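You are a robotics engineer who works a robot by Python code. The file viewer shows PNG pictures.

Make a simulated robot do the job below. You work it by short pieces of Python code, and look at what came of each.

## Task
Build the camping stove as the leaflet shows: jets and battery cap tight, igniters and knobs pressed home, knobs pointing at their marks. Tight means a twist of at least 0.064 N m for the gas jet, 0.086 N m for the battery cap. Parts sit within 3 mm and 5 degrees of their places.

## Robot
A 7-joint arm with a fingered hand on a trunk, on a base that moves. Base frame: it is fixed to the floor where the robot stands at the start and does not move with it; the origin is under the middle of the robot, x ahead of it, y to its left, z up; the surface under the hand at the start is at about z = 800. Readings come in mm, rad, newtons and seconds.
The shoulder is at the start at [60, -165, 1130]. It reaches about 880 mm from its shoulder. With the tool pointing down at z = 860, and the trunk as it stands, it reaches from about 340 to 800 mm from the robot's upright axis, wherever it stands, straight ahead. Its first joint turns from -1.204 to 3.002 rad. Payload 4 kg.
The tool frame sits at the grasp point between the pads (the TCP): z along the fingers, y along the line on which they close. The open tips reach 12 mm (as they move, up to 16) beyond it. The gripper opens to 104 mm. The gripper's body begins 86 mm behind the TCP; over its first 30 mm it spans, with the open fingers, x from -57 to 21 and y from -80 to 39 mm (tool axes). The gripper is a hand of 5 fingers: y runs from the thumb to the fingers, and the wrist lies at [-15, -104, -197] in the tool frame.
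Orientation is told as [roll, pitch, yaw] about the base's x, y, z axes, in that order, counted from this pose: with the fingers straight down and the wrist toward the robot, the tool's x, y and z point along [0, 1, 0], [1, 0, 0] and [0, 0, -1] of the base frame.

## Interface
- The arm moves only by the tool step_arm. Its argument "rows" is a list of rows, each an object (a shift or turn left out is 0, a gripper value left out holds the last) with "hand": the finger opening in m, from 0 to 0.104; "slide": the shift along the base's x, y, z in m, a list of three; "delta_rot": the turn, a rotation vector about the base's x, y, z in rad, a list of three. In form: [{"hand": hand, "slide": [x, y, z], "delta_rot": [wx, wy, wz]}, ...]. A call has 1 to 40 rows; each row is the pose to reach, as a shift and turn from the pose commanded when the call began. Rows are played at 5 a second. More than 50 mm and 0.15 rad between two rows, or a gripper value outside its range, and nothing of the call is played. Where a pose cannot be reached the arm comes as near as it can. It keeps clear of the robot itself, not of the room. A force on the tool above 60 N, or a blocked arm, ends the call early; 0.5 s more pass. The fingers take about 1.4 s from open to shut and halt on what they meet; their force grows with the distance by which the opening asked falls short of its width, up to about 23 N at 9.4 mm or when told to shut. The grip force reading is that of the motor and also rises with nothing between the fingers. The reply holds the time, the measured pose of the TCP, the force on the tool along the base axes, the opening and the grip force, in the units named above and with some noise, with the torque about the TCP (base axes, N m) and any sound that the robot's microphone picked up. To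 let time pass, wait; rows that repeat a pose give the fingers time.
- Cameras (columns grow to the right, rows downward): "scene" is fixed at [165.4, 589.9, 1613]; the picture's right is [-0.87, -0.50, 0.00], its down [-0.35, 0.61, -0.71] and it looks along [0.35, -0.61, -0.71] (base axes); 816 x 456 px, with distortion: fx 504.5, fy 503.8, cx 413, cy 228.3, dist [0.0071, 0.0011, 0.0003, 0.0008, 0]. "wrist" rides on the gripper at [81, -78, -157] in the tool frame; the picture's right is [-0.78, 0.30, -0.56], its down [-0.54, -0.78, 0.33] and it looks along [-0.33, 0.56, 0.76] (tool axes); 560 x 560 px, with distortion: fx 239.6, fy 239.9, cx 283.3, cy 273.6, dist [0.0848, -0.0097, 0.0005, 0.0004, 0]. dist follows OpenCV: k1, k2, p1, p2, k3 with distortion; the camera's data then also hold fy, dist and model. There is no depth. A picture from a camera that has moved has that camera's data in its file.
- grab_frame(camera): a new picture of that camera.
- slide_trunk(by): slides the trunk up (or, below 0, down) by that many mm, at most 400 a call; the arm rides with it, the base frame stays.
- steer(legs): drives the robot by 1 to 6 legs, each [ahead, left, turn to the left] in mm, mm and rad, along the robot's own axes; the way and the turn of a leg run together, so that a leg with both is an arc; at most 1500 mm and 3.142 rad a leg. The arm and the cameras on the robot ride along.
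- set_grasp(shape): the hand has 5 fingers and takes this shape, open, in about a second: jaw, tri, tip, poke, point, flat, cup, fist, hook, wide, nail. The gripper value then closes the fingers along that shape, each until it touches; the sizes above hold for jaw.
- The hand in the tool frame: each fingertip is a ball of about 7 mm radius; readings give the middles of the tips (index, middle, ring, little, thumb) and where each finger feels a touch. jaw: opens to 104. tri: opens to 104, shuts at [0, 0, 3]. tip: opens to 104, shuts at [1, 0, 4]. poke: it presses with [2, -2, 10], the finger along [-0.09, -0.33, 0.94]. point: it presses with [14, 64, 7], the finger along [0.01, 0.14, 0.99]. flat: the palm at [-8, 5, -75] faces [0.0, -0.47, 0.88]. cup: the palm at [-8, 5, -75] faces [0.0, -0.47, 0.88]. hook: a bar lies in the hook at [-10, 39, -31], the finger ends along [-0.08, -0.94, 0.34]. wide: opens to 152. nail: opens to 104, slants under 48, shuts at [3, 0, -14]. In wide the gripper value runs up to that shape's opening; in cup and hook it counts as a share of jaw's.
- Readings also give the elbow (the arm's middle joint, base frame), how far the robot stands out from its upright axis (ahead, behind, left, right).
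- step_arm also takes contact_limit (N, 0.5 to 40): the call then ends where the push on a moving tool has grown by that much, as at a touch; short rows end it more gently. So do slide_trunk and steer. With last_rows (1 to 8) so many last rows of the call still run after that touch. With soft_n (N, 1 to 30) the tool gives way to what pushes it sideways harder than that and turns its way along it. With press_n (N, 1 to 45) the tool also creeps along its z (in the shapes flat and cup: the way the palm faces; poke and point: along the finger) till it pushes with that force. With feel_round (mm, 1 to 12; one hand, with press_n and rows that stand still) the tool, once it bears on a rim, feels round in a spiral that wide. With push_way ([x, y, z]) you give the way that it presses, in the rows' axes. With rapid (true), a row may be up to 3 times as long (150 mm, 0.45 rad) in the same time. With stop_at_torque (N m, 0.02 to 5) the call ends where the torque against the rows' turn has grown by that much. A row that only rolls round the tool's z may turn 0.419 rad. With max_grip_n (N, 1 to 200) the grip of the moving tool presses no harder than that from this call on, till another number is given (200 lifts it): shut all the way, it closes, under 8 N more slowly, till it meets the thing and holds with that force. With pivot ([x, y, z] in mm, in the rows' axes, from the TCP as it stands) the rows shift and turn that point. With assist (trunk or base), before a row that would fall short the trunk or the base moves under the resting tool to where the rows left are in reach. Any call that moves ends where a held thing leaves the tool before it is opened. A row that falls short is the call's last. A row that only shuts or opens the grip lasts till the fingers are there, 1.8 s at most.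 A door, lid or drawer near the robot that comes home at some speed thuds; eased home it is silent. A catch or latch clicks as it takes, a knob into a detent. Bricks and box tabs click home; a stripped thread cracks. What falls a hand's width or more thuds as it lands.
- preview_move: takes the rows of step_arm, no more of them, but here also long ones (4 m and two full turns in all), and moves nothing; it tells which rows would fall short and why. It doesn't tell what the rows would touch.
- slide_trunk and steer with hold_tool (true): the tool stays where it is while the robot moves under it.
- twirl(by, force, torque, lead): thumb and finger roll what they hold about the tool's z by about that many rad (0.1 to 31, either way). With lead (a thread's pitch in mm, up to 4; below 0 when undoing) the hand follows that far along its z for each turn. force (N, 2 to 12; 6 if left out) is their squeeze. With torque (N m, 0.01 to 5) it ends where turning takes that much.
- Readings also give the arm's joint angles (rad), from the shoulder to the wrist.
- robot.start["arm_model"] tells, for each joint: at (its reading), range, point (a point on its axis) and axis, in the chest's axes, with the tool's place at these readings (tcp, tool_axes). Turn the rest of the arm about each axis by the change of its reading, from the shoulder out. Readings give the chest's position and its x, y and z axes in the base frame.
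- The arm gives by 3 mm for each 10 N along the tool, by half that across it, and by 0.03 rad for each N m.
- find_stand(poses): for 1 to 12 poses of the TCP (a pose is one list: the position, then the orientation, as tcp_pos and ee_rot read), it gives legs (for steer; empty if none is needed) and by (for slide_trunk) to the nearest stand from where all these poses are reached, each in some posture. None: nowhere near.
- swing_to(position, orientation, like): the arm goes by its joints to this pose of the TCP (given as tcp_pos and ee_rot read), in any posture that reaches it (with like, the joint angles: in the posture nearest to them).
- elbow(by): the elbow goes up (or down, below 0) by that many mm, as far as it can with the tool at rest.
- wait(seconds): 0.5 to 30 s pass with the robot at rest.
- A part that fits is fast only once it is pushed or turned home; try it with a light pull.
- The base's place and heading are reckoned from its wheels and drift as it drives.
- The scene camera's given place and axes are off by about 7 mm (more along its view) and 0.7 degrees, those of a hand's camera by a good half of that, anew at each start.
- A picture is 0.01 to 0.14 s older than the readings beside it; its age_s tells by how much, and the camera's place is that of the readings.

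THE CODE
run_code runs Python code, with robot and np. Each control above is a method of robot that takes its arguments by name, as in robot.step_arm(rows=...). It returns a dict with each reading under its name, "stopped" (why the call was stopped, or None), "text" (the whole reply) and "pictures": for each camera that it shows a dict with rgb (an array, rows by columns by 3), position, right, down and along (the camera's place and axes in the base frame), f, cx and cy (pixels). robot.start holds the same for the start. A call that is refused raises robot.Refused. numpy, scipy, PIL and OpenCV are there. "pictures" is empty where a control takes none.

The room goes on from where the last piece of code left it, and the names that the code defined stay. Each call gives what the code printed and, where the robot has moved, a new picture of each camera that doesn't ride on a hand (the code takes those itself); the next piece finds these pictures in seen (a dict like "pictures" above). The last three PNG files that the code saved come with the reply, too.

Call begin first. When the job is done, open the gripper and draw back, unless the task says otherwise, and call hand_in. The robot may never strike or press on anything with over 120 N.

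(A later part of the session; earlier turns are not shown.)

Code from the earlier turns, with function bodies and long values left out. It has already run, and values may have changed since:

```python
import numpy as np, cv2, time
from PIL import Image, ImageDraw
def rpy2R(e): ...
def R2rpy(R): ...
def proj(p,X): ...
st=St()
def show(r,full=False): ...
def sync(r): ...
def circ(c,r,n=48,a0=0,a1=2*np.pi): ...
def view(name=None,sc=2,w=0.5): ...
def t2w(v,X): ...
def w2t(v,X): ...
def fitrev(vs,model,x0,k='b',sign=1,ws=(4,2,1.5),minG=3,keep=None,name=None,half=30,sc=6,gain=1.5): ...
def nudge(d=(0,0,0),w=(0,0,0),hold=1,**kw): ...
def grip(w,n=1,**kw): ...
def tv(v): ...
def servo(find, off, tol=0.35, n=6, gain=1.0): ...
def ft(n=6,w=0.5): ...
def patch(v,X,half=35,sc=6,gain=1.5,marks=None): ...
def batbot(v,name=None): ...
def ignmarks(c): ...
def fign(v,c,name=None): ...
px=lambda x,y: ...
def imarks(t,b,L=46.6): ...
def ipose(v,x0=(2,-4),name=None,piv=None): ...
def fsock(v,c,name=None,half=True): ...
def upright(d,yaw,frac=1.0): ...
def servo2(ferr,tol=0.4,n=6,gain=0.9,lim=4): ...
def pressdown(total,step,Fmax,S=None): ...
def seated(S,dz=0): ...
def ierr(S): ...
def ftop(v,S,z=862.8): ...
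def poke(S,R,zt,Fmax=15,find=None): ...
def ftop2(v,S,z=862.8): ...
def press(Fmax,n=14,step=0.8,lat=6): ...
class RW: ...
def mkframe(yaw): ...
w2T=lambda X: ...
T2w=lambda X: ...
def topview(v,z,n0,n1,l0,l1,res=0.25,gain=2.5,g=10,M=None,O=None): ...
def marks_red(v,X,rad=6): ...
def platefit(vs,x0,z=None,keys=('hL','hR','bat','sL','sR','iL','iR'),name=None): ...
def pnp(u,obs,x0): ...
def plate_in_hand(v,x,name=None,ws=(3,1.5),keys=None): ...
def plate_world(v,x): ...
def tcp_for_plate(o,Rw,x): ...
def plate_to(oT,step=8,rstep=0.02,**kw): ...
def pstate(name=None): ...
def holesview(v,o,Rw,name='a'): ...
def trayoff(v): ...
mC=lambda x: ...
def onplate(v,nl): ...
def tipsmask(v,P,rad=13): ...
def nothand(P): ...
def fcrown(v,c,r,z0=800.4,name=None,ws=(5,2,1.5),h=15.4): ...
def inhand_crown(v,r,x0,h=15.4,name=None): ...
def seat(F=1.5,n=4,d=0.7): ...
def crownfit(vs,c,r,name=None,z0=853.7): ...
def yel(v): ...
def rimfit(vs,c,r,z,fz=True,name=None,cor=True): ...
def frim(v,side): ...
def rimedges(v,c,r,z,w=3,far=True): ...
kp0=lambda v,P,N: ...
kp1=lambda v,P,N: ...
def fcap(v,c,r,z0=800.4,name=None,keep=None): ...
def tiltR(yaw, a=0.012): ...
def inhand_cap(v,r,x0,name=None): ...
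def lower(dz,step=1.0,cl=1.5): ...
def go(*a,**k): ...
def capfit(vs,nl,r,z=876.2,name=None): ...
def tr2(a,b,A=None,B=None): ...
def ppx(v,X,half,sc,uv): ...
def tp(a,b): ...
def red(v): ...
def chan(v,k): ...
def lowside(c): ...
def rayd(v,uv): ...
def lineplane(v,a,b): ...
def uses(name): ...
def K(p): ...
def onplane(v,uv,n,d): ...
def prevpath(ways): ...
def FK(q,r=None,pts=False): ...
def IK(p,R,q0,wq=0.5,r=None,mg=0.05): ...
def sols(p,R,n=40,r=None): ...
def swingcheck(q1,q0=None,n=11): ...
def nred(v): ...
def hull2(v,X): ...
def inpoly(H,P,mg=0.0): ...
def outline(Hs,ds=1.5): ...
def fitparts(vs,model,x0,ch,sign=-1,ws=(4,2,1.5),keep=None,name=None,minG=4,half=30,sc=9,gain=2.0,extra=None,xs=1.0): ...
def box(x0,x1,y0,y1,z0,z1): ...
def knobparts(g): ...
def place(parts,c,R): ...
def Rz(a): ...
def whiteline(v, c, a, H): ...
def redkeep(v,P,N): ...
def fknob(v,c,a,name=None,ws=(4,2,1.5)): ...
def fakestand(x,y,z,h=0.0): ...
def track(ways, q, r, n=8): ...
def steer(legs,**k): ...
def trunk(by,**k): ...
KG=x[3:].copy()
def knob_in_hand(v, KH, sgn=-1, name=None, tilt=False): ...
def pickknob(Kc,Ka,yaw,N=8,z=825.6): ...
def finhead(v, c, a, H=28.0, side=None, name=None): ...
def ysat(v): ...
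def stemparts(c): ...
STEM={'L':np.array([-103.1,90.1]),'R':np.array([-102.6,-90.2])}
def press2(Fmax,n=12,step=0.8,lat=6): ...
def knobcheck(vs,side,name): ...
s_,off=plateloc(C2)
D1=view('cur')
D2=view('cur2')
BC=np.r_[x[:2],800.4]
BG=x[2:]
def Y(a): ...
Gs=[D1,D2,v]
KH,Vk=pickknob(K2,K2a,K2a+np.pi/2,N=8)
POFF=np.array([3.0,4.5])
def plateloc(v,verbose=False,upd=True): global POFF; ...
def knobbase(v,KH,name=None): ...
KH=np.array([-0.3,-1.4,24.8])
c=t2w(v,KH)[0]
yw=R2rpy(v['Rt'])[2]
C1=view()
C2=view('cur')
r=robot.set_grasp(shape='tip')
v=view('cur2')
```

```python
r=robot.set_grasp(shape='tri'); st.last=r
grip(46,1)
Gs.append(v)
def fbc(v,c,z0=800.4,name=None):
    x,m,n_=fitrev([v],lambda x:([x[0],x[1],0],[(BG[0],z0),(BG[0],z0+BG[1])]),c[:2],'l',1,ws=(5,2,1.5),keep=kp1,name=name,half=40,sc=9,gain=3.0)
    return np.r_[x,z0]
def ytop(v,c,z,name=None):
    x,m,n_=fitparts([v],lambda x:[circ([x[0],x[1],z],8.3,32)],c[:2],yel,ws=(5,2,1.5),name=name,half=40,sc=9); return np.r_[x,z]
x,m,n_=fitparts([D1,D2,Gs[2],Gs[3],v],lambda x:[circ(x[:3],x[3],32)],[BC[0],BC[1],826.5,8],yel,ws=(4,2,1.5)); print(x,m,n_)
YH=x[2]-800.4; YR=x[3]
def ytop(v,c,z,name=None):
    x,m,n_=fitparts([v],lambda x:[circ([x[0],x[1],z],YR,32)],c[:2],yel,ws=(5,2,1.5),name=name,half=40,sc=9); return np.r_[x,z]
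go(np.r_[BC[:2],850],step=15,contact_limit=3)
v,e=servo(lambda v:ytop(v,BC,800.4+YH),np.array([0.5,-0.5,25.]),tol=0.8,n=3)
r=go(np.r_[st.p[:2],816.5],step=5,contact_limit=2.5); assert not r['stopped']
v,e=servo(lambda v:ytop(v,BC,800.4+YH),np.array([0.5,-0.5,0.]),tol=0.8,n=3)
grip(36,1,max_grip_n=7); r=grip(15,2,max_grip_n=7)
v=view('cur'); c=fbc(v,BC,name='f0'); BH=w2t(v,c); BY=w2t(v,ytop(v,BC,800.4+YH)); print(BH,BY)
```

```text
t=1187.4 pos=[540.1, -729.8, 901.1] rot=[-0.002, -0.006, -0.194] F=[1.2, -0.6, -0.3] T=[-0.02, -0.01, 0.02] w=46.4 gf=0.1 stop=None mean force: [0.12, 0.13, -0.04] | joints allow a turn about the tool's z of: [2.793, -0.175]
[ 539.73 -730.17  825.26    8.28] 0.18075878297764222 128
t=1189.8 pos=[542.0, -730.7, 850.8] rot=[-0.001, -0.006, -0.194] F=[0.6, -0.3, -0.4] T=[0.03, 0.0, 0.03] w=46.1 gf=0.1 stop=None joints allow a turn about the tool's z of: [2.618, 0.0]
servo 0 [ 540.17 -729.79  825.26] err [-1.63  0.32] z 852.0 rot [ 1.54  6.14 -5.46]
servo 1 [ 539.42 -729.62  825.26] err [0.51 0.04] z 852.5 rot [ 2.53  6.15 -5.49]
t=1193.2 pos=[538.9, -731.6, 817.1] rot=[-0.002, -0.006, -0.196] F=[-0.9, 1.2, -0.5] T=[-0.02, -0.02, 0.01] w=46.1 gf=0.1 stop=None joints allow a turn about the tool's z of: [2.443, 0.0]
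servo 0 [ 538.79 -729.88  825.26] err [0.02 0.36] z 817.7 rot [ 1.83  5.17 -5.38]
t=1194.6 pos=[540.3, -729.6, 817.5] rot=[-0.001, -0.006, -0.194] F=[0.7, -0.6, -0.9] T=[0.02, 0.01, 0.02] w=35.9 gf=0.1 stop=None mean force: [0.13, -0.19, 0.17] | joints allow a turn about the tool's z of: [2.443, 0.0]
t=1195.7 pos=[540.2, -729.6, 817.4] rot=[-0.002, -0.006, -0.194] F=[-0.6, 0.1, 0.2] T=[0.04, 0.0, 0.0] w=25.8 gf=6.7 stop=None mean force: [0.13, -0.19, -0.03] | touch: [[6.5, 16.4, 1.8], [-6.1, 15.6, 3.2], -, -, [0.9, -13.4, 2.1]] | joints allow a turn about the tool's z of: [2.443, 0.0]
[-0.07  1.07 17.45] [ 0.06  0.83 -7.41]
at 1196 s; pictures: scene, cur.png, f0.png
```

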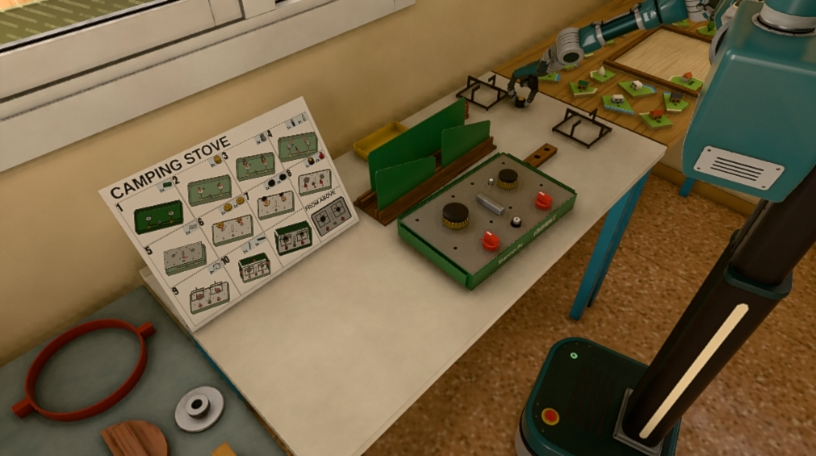

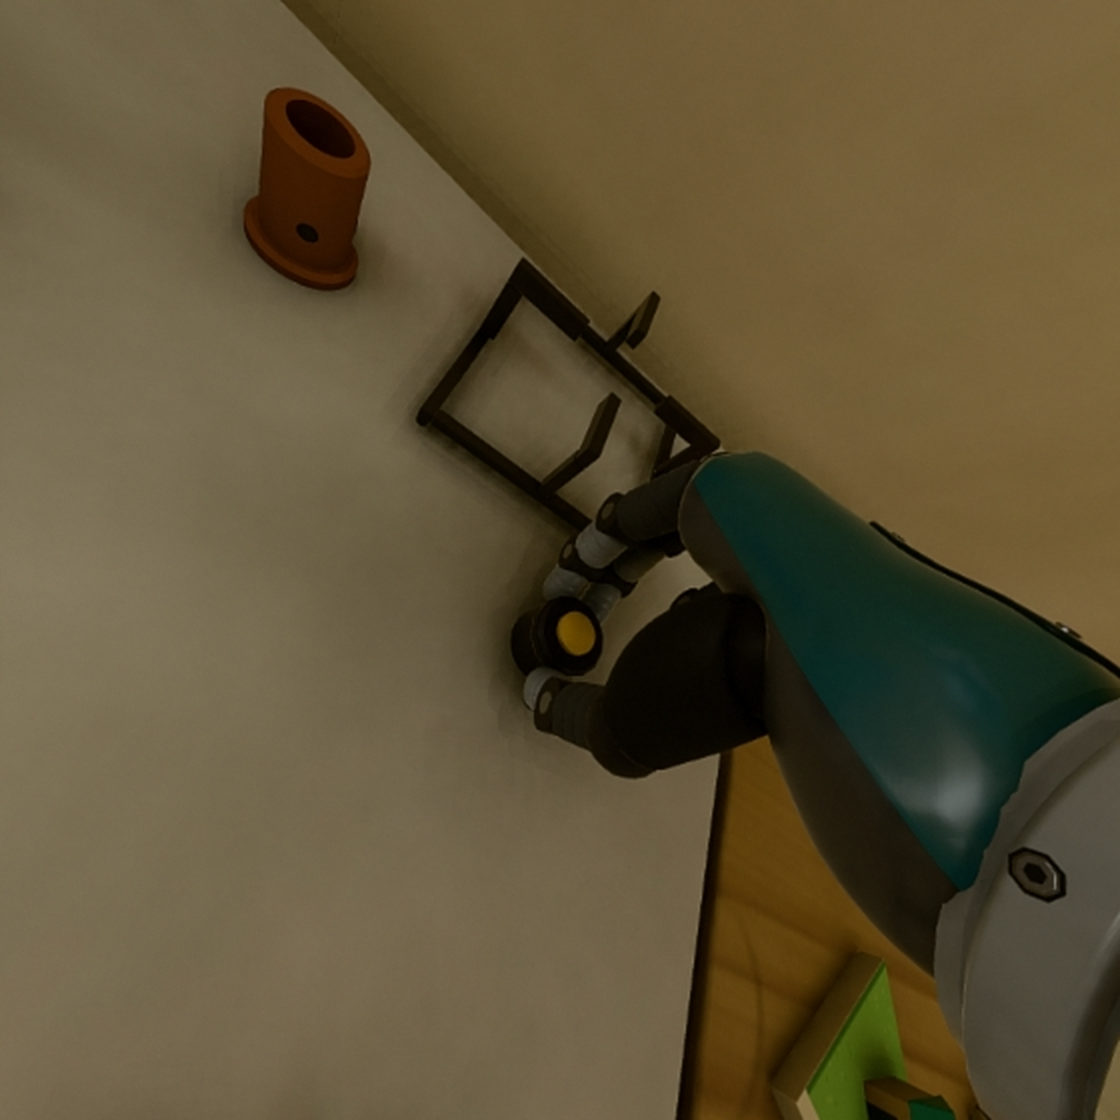

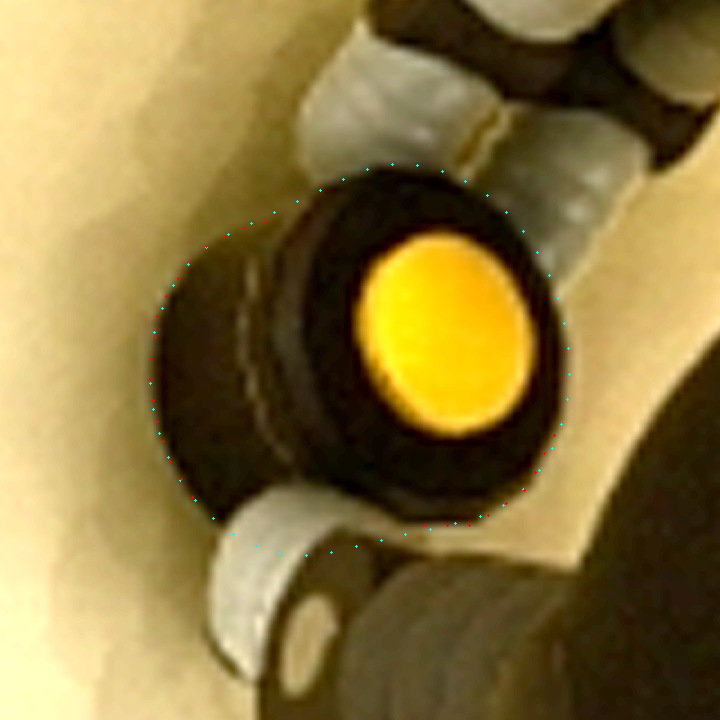

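```python
HOLD=np.array([-98.85,-0.05]); HW=T2w(np.r_[HOLD,0])[:2]+POFF
go(st.p+[0,0,15],step=5); go(np.r_[st.p[:2],925],step=22)
t=prevpath([(np.r_[HW,925],Y(2.1)),(np.r_[HW,870],Y(2.1)),(np.r_[HW,870],Y(0.4))]); assert 'every' in t
go([440,-450,925],Y(0.9),step=25,rstep=0.1)
go(np.r_[HW,925],Y(2.1),step=22,rstep=0.1)
go(np.r_[HW,905],step=10,contact_limit=2.5)
v=view('cur'); print(v['r']['joint angles']); plateloc(v,True)
def bc_in_hand(v,name=None):
    u=tv(v)
    x,m,n_=fitparts([u],lambda x:[circ([x[0],x[1],BY[2]],YR,32)],BY[:2],yel,ws=(4,2,1.5)); 
    d=proj(u,BH)[0]-proj(u,BH-[0,0,10])[0]; d/=np.linalg.norm(d)
    x2,m,n_=fitrev([u],lambda x:([x[0],x[1],0],[(BG[0],BH[2]),(BG[0],BH[2]-BG[1])]),BH[:2],'l',1,ws=(3,2,1.5),keep=lambda v_,P,N:kp1(v,P,N)&(N@d>0),name=name,half=40,sc=9,gain=3.0)
    return x,x2
print(bc_in_hand(v,'f0'))
t=onplate(v,HOLD); Image.fromarray(patch(v,np.r_[t,855],half=40,sc=10,gain=2.5,marks=np.vstack([circ(np.r_[t,856.5],10.3,24),circ(np.r_[t,848.4],10.3,24),circ(np.r_[t,865.5],7,24)]))).save('p.png')
```

```text
t=1197.2 pos=[539.4, -731.4, 833.8] rot=[-0.002, -0.006, -0.196] F=[0.9, 0.1, -0.4] T=[0.0, -0.02, 0.02] w=26.0 gf=7.4 stop=None touch: [[6.0, 15.1, 2.7], [-6.1, 14.3, 3.2], -, -, [-0.5, -14.3, 1.4]] | joints allow a turn about the tool's z of: [2.618, 0.0]
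t=1198.6 pos=[538.7, -727.2, 927.1] rot=[-0.002, -0.006, -0.196] F=[-0.2, 0.9, 0.5] T=[-0.04, -0.02, -0.02] w=26.0 gf=7.2 stop=None touch: [[5.7, 14.9, 3.7], [-6.1, 14.7, 3.7], -, -, [-0.5, -14.8, 1.5]] | joints allow a turn about the tool's z of: [2.967, -0.175]
every row is in reach
t=1201.6 pos=[437.9, -450.4, 924.8] rot=[0.001, -0.002, 0.905] F=[-0.9, 0.4, 0.0] T=[0.01, 0.0, -0.01] w=25.3 gf=6.6 stop=None touch: [[7.8, 15.5, 2.2], [-5.4, 15.5, 4.2], -, -, [-0.1, -14.2, 2.2]] | joints allow a turn about the tool's z of: [2.618, -3.142]
t=1205.3 pos=[351.9, -192.2, 924.5] rot=[0.0, -0.006, 2.101] F=[-0.9, -0.1, 1.1] T=[-0.03, 0.0, 0.03] w=25.3 gf=6.7 stop=None touch: [[6.4, 14.4, 2.1], [-5.3, 16.2, 3.6], -, -, [0.2, -14.1, 2.0]] | joints allow a turn about the tool's z of: [2.094, -2.793]
t=1206.6 pos=[353.2, -195.4, 906.6] rot=[0.0, -0.006, 2.101] F=[0.2, -0.3, 0.0] T=[0.02, 0.01, -0.02] w=25.3 gf=7.0 stop=None touch: [[6.9, 14.8, 2.2], [-5.6, 15.5, 4.1], -, -, [0.0, -13.9, 1.6]] | joints allow a turn about the tool's z of: [2.269, -2.793]
[1.232, 0.564, -1.649, 1.944, 1.689, -0.965, -0.869]
[[-57.  -33.1]
 [ 57.3  33.1]
 [ 57.3 147.4]] [[2.55 3.82]
 [3.26 4.21]
 [3.33 4.67]]
(array([-0.14,  1.44]), array([0.12, 1.39]))
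at 1207 s; pictures: scene, cur.png, f0.png, p.png
```

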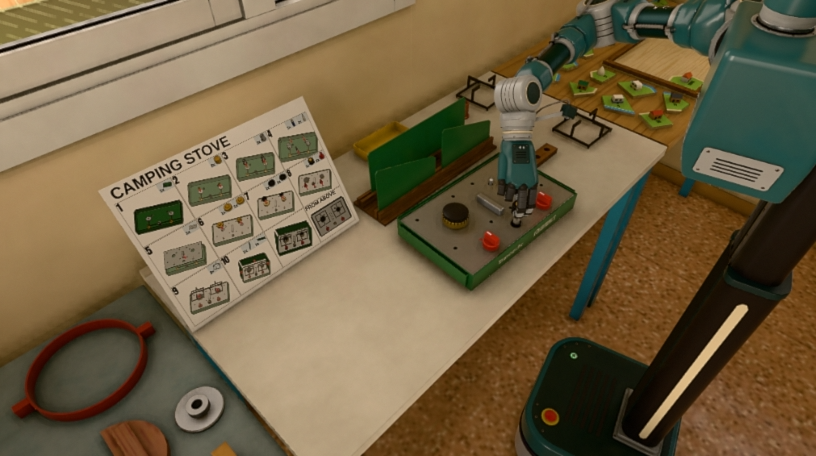

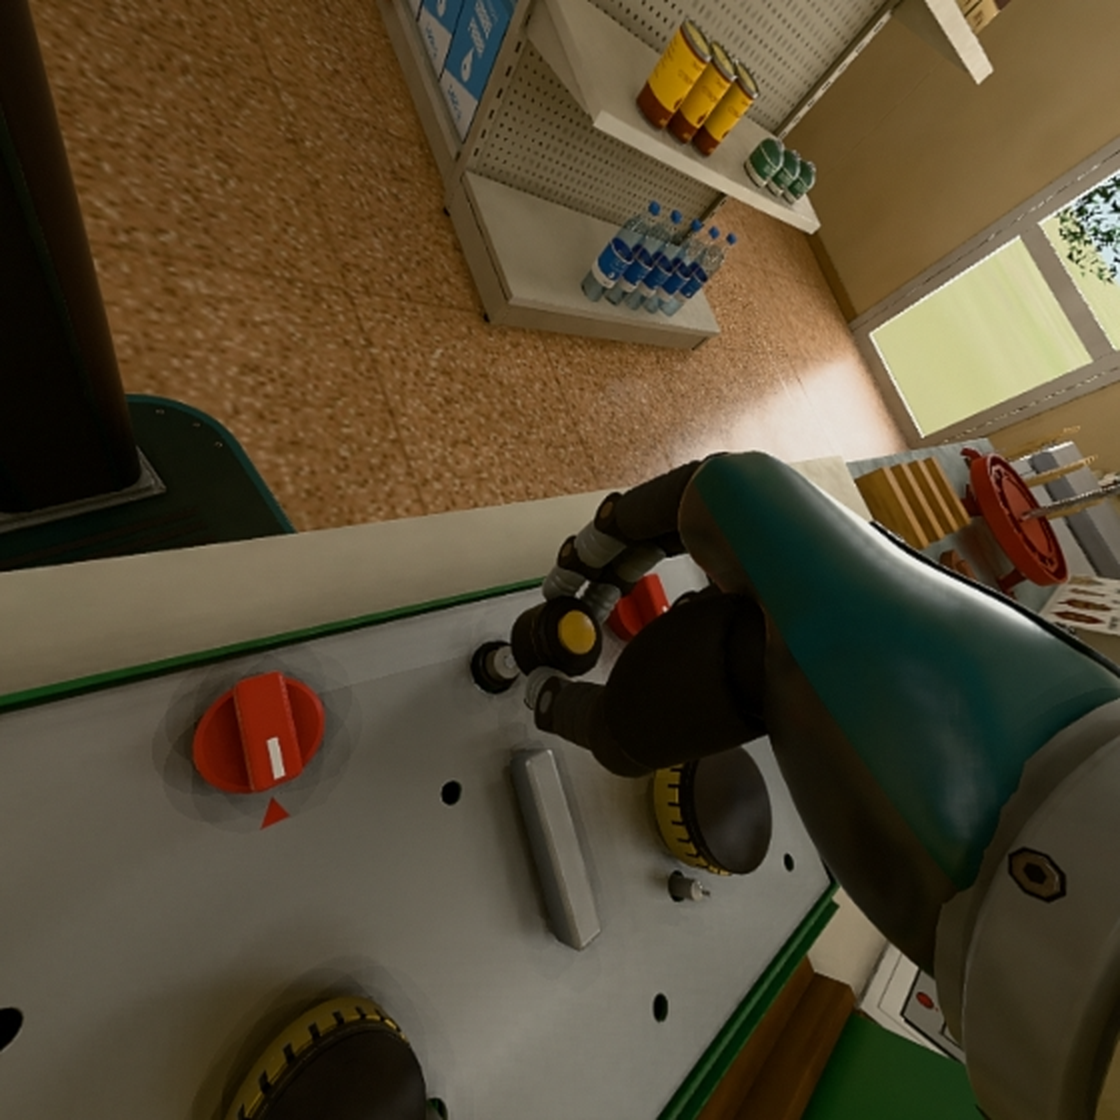

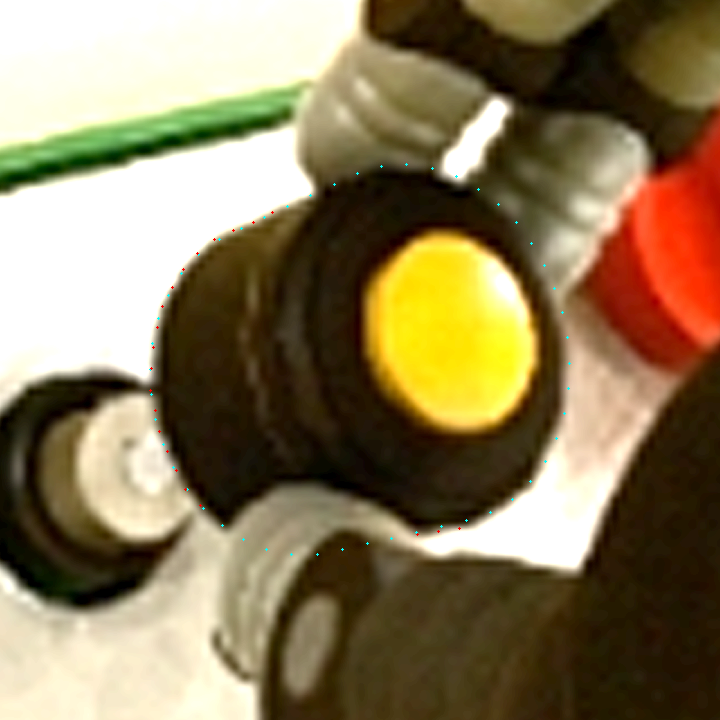

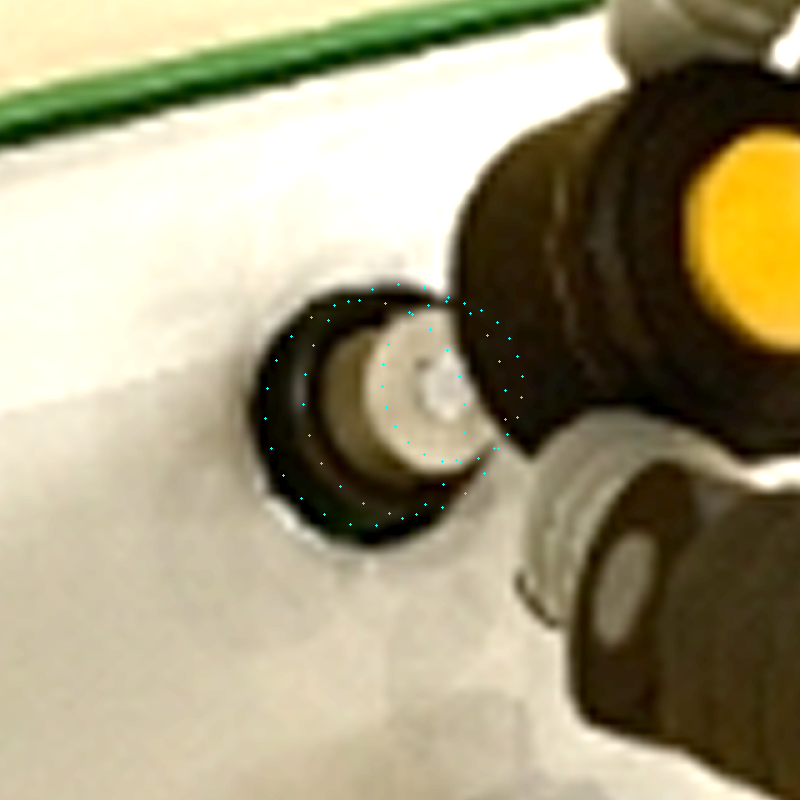

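```python
BH=np.array([0.05,1.4,17.45]); HOLD=np.array([-98.7,-0.3])
go(np.r_[st.p[:2],886],step=6,contact_limit=2.5)
v,e=servo(lambda v:onplate(v,HOLD),BH,tol=0.5,n=6)
r=lower(20,1.0,1.8)
v=view('cur'); show(v['r']); print('bottom',t2w(v,BH)[0], onplate(v,HOLD)); print(bc_in_hand(v,'f0'))
```

```text
t=1208.3 pos=[353.5, -193.8, 886.7] rot=[0.0, -0.006, 2.101] F=[0.0, 0.3, 0.1] T=[0.03, 0.0, 0.0] w=25.3 gf=6.9 stop=None touch: [[7.5, 15.0, 2.8], [-6.0, 16.9, 3.6], -, -, [0.1, -13.9, 1.7]] | joints allow a turn about the tool's z of: [2.269, -2.793]
servo 0 [ 352.97 -195.8 ] err [ 1.01 -3.44] z 886.9 rot [-4.58 -2.39 -0.17]
servo 1 [ 351.93 -195.06] err [ 0.07 -0.41] z 886.3 rot [-3.59 -2.64 -0.79]
t=1214.4 pos=[354.3, -196.4, 870.1] rot=[-0.001, -0.008, 2.1] F=[-1.2, 0.2, 0.6] T=[-0.01, 0.04, -0.01] w=25.4 gf=7.4 stop=stopped in row 20: the force on the tool changed by as much as was asked; the commanded pose now lies on the row's line, as far along as the tool got touch: [[7.0, 15.2, 2.9], [-5.9, 15.9, 4.5], -, -, [-0.2, -14.4, 1.7]] | joints allow a turn about the tool's z of: [2.793, -2.793] | stopped in row 20: the force on the tool changed by as much as was asked; the commanded pose now lies on the row's line, as far along as the tool got
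[354.3, -196.4, 870.1] [-1.2, 0.2, 0.6] stopped in row 20: the force on the tool changed by as much as was asked; the commanded pose now lies on the row's line, as far along as the tool got
t=1214.9 pos=[354.4, -196.2, 870.2] rot=[-0.001, -0.008, 2.1] F=[-0.6, -2.0, 1.4] T=[0.02, 0.02, 0.01] w=24.5 gf=6.7 stop=None mean force: [-1.05, -0.44, 0.95] | touch: [[6.8, 15.2, 3.3], [-4.8, 16.5, 3.6], -, -, [1.3, -14.2, 1.8]]
bottom [ 352.52 -194.82  852.82] [ 352.81 -194.79]
(array([0.56, 1.24]), array([0.41, 1.35]))
at 1215 s; pictures: scene, cur.png, f0.png
```

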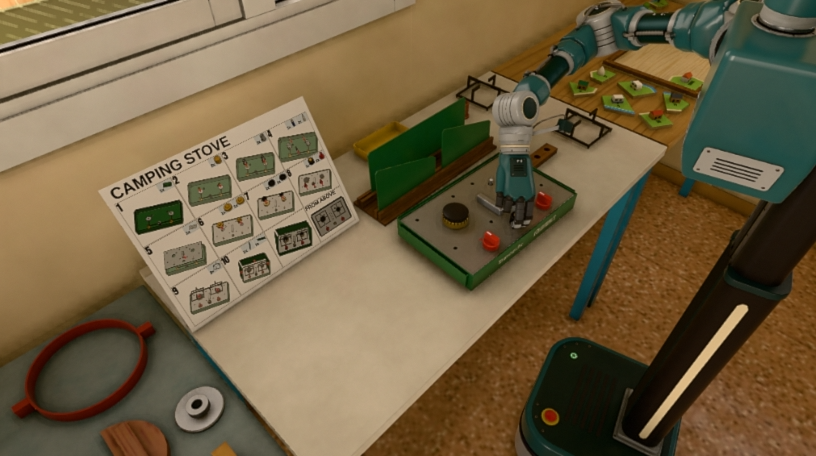

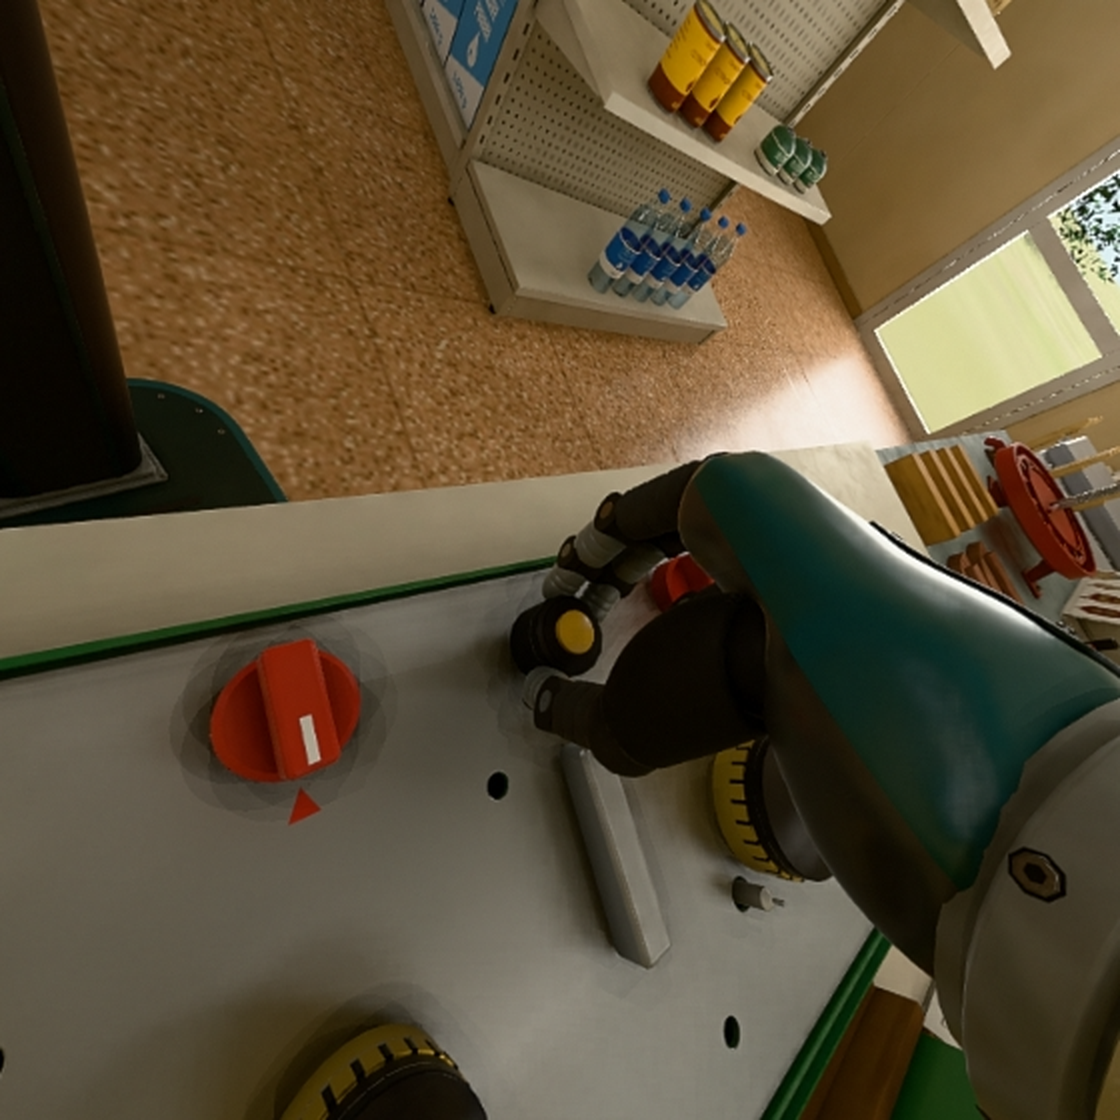

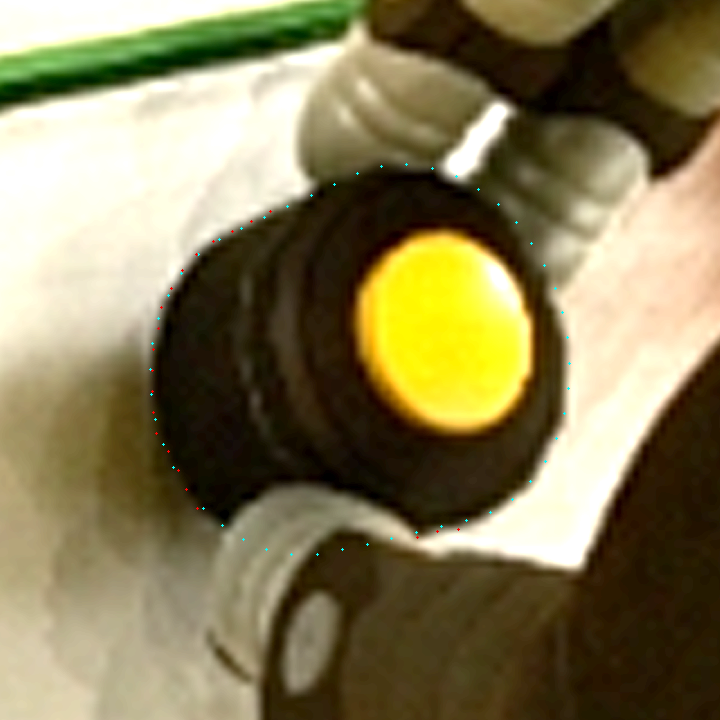

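```python
def stroke(da,dz=0.0,off=(0.4,1.3,0),step=0.1,**kw):
    n=int(np.ceil(abs(da)/step)); rows=[]; o=st.R@np.array(off,float)
    for s in np.linspace(0,1,n+1)[1:]:
        Rr=Rz(da*s); rows.append({'slide':((o-Rr@o+[0,0,dz*s])/1000).tolist(),'delta_rot':[0,0,da*s]})
    r=robot.step_arm(rows=rows+[rows[-1]],**kw); st.last=r; show(r)
    if r['stopped'] or 'out of reach' in r['text']: sync(r)
    else: st.p=st.p+np.array(rows[-1]['slide'])*1000; st.R=Rz(da)@st.R
    return r
r=nudge([0,0,-0.5],hold=2); show(r)
for k in range(3):
    r=stroke(-0.55,-0.15,stop_at_torque=0.07)
    F,Tq,_=ft(3); v=view(); print(F,np.round(Tq*1000),v['p'],bc_in_hand(v))
    if r['stopped'] or np.linalg.norm(F)>6: break
v=view('cur')
```

```text
t=1215.6 pos=[354.3, -196.1, 870.2] rot=[-0.001, -0.008, 2.1] F=[-0.5, -2.9, 0.8] T=[-0.02, 0.04, -0.03] w=24.2 gf=7.0 stop=None mean force: [-0.26, -1.77, 0.86] | touch: [[7.1, 14.6, 2.9], [-4.7, 15.5, 4.4], -, -, [0.5, -13.7, 2.2]] | joints allow a turn about the tool's z of: [2.793, -2.793]
t=1217.3 pos=[352.6, -196.3, 869.4] rot=[0.001, -0.003, 1.55] F=[-0.8, -0.9, 0.4] T=[0.01, -0.01, 0.0] w=23.9 gf=7.1 stop=None touch: [[7.1, 15.1, 3.4], [-5.2, 14.8, 4.6], -, -, [1.5, -14.1, 1.9]] | joints allow a turn about the tool's z of: [1.745, -3.316]
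[-1.73 -1.93  1.17] [33.  7. 23.] [ 352.52 -196.35  869.84] (array([0.34, 0.51]), array([0.28, 0.77]))
t=1221.0 pos=[352.1, -196.8, 869.3] rot=[0.002, -0.003, 1.003] F=[-2.0, -0.9, -1.5] T=[0.01, 0.0, 0.02] w=23.8 gf=7.2 stop=None touch: [[7.8, 15.4, 2.3], [-5.1, 15.1, 4.3], -, -, [0.0, -13.8, 2.4]] | joints allow a turn about the tool's z of: [1.222, -3.84]
[-1.97 -0.83  0.17] [-13.   3.  30.] [ 352.22 -197.02  869.45] (array([0.32, 0.76]), array([0.23, 0.89]))
t=1224.7 pos=[351.6, -197.7, 869.2] rot=[0.004, 0.0, 0.45] F=[-1.3, -1.6, -1.3] T=[-0.01, 0.01, 0.03] w=24.6 gf=7.1 stop=None touch: [[6.5, 15.8, 3.8], [-5.0, 15.6, 2.2], -, -, [0.2, -14.3, 1.4]] | joints allow a turn about the tool's z of: [0.698, -4.538]
[-1.63 -0.8  -1.8 ] [ 17. -13.  13.] [ 352.08 -196.96  869.26] (array([-0.03,  0.79]), array([-0.03,  0.91]))
at 1227 s; pictures: scene, cur.png
```

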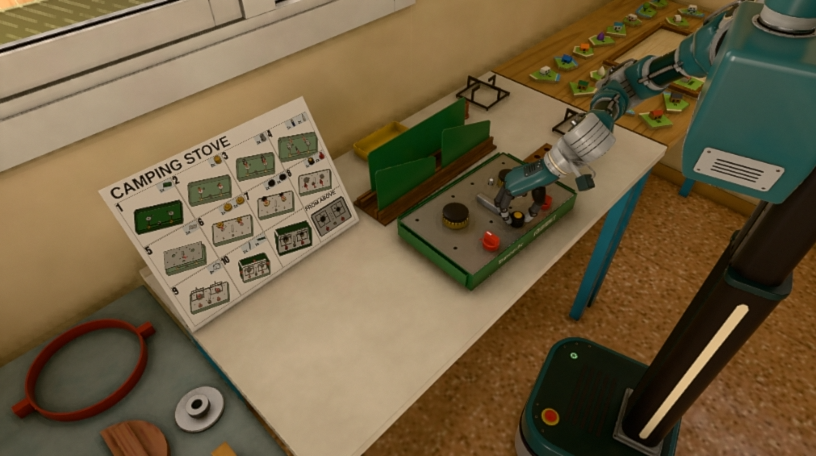

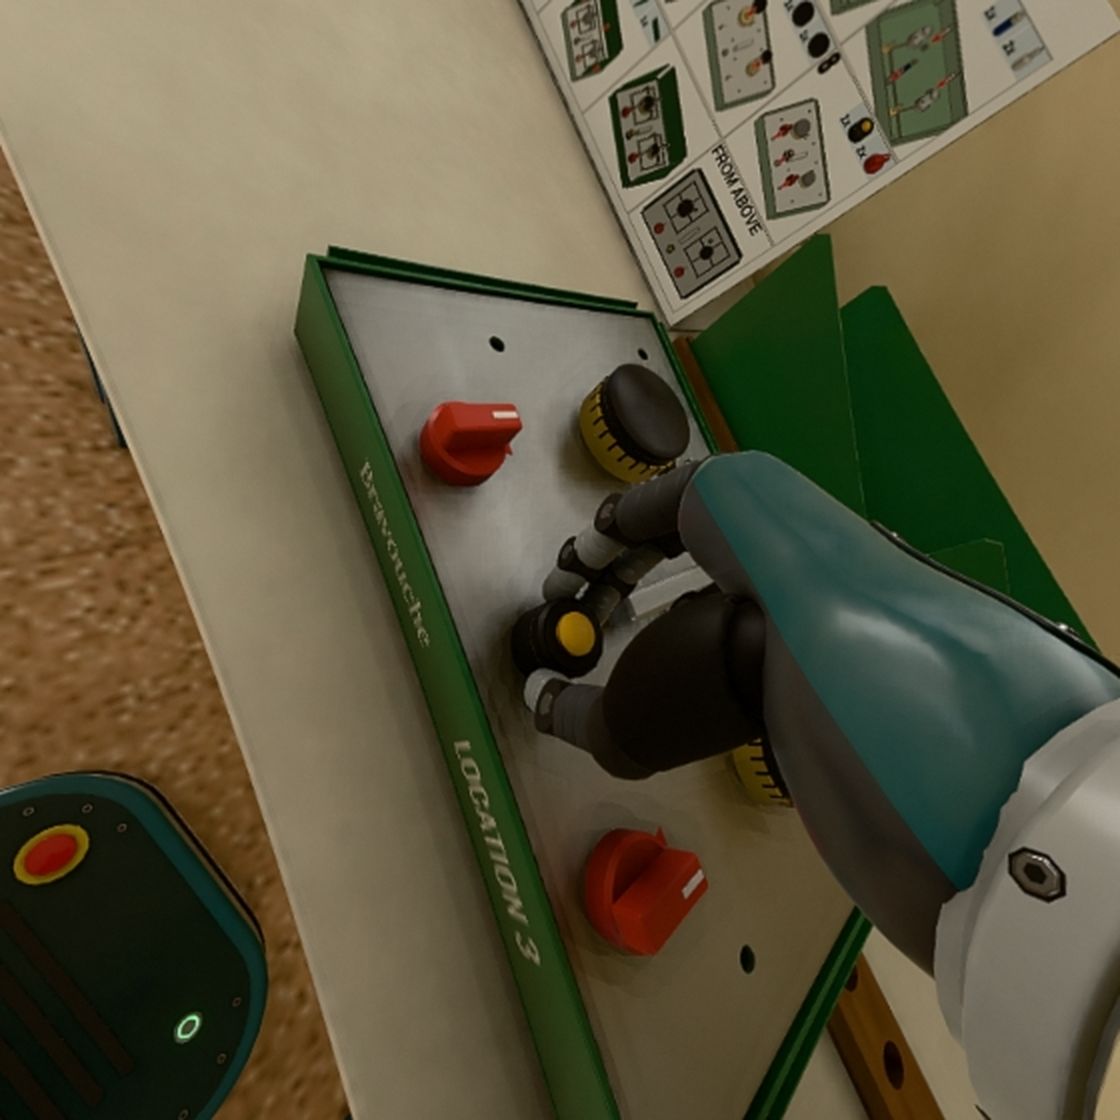

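```python
ZY=877.0
def rewind(to=2.1,N=7):
    global ZY
    grip(39,1)
    a=to-R2rpy(st.R)[2]; r=stroke(a,0,off=(0.2,0.9,0),step=0.14)
    for i in range(3):
        v=view(); c=ytop(v,np.r_[HW,0],ZY); h=onplate(v,HOLD); e=h-t2w(v,[0.25,1.0,0])[0][:2]
        print('  err',e,'top-holder',c[:2]-h,'z',round(v['p'][2],1))
        if np.linalg.norm(e)<0.7: break
        if i<2: nudge(np.r_[e*0.8,0])
    grip(15,2,max_grip_n=N)
tot=1.65
for k in range(3):
    rewind()
    r=stroke(-1.65,-0.5,stop_at_torque=0.06)
    F,Tq,_=ft(3); v=view(); tot+=2.1-v['r']['ee_rot'][2]; print('total',round(tot,2),F,np.round(Tq*1000),v['p'],bc_in_hand(v))
    if r['stopped'] or np.linalg.norm(F)>7 or Tq[2]>0.06: break
v=view('cur')
```

```text
t=1228.7 pos=[351.3, -196.2, 869.5] rot=[0.004, -0.001, 0.45] F=[0.2, 0.0, 0.4] T=[-0.01, -0.02, -0.01] w=38.1 gf=0.0 stop=None mean force: [-0.68, -0.21, -0.62] | joints allow a turn about the tool's z of: [0.698, -4.538]
t=1231.8 pos=[353.5, -195.7, 868.9] rot=[-0.004, -0.003, 2.102] F=[0.0, 0.1, -0.1] T=[0.0, -0.03, 0.04] w=38.7 gf=0.2 stop=None joints allow a turn about the tool's z of: [2.269, -2.793]
  err [ 1.05 -0.22] top-holder [-0.56 -0.33] z 869.4
  err [-0.31  0.04] top-holder [-0.5  -0.59] z 868.5
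t=1235.3 pos=[354.5, -197.3, 869.0] rot=[-0.004, -0.003, 2.101] F=[1.7, 2.1, 0.4] T=[0.03, 0.01, -0.02] w=25.7 gf=5.1 stop=None mean force: [0.11, 0.51, 0.14] | touch: [[8.2, 15.3, 4.4], [-6.5, 14.7, 2.9], -, -, [1.2, -13.8, 1.3]] | joints allow a turn about the tool's z of: [2.269, -2.793]
t=1239.0 pos=[351.4, -198.4, 868.3] rot=[0.003, -0.002, 0.45] F=[0.2, -2.2, 0.0] T=[0.0, -0.02, 0.04] w=24.1 gf=5.6 stop=None touch: [[6.9, 14.8, 4.4], [-6.7, 14.0, 3.2], -, -, [1.3, -13.9, 1.8]] | joints allow a turn about the tool's z of: [0.698, -4.538]
total 3.3 [ 1.1  -1.5   0.17] [  0.  -3. -10.] [ 351.69 -197.78  868.36] (array([0.76, 1.02]), array([0.73, 1.02]))
t=1242.5 pos=[351.2, -198.1, 868.5] rot=[0.002, 0.0, 0.454] F=[-0.1, 0.5, -0.2] T=[-0.02, 0.01, 0.0] w=38.9 gf=0.1 stop=None mean force: [0.49, -0.75, -0.67] | joints allow a turn about the tool's z of: [0.698, -4.538]
t=1245.3 pos=[353.1, -196.6, 868.7] rot=[-0.003, -0.009, 2.103] F=[-0.4, -0.6, 0.4] T=[-0.01, -0.01, -0.01] w=39.0 gf=0.0 stop=None joints allow a turn about the tool's z of: [2.269, -2.793]
  err [1.07 1.17] top-holder [-0.79 -0.42] z 869.6
  err [-0.48  0.47] top-holder [-0.63 -0.69] z 868.9
t=1248.1 pos=[354.3, -196.1, 869.3] rot=[-0.002, -0.009, 2.101] F=[-0.5, -0.1, -1.2] T=[0.01, -0.03, 0.01] w=26.4 gf=7.0 stop=None mean force: [0.0, 0.22, 0.09] | touch: [[6.3, 16.1, 4.7], [-6.1, 14.8, 4.5], -, -, [0.9, -14.2, 2.4]] | joints allow a turn about the tool's z of: [2.269, -2.793]
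t=1252.0 pos=[352.9, -196.7, 867.2] rot=[0.001, -0.007, 0.449] F=[0.5, -2.2, -0.4] T=[0.0, 0.0, -0.04] w=26.0 gf=6.9 stop=None touch: [[5.7, 15.3, 3.4], [-6.1, 14.9, 3.1], -, -, [-0.6, -15.2, 3.2]] | joints allow a turn about the tool's z of: [0.698, -4.538]
total 4.94 [-0.9  -2.43  1.  ] [-17.   0.  10.] [ 351.96 -196.71  867.21] (array([-0.16,  0.85]), array([-0.06,  0.89]))
t=1255.5 pos=[352.1, -197.4, 867.7] rot=[0.0, -0.005, 0.453] F=[-0.3, 0.7, 0.0] T=[0.01, 0.01, -0.02] w=39.9 gf=0.0 stop=None mean force: [-0.34, -0.9, -0.24] | joints allow a turn about the tool's z of: [0.698, -4.538]
t=1258.3 pos=[353.9, -196.4, 868.9] rot=[-0.001, -0.009, 2.101] F=[0.5, -0.3, 0.2] T=[0.01, -0.01, 0.03] w=40.1 gf=0.1 stop=None joints allow a turn about the tool's z of: [2.269, -2.793]
  err [0.6  0.68] top-holder [-0.8  -0.75] z 869.1
  err [0.59 0.65] top-holder [-0.79 -0.73] z 869.2
  err [-0.19 -0.27] top-holder [-0.59 -0.86] z 868.3
t=1262.3 pos=[354.3, -195.9, 868.5] rot=[-0.001, -0.009, 2.096] F=[-0.3, -0.7, 0.4] T=[0.02, 0.01, 0.02] w=25.6 gf=7.3 stop=None mean force: [0.08, 0.06, 0.21] | touch: [[8.3, 15.1, 3.8], [-5.8, 13.5, 2.1], -, -, [0.4, -13.6, 1.1]] | joints allow a turn about the tool's z of: [2.269, -2.793]
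t=1266.1 pos=[353.5, -196.7, 868.9] rot=[0.006, -0.004, 0.448] F=[-0.4, -4.7, 1.4] T=[0.0, 0.04, 0.0] w=24.2 gf=7.0 stop=None touch: [[8.0, 15.1, 3.5], [-6.2, 13.9, 1.8], -, -, [-0.1, -15.4, 2.0]] | joints allow a turn about the tool's z of: [0.698, -4.538]
total 6.6 [-0.8  -5.27  1.4 ] [ -3. -10.   7.] [ 352.71 -196.46  867.93] (array([0.16, 0.07]), array([0.17, 0.12]))
at 1269 s; pictures: scene, cur.png
```

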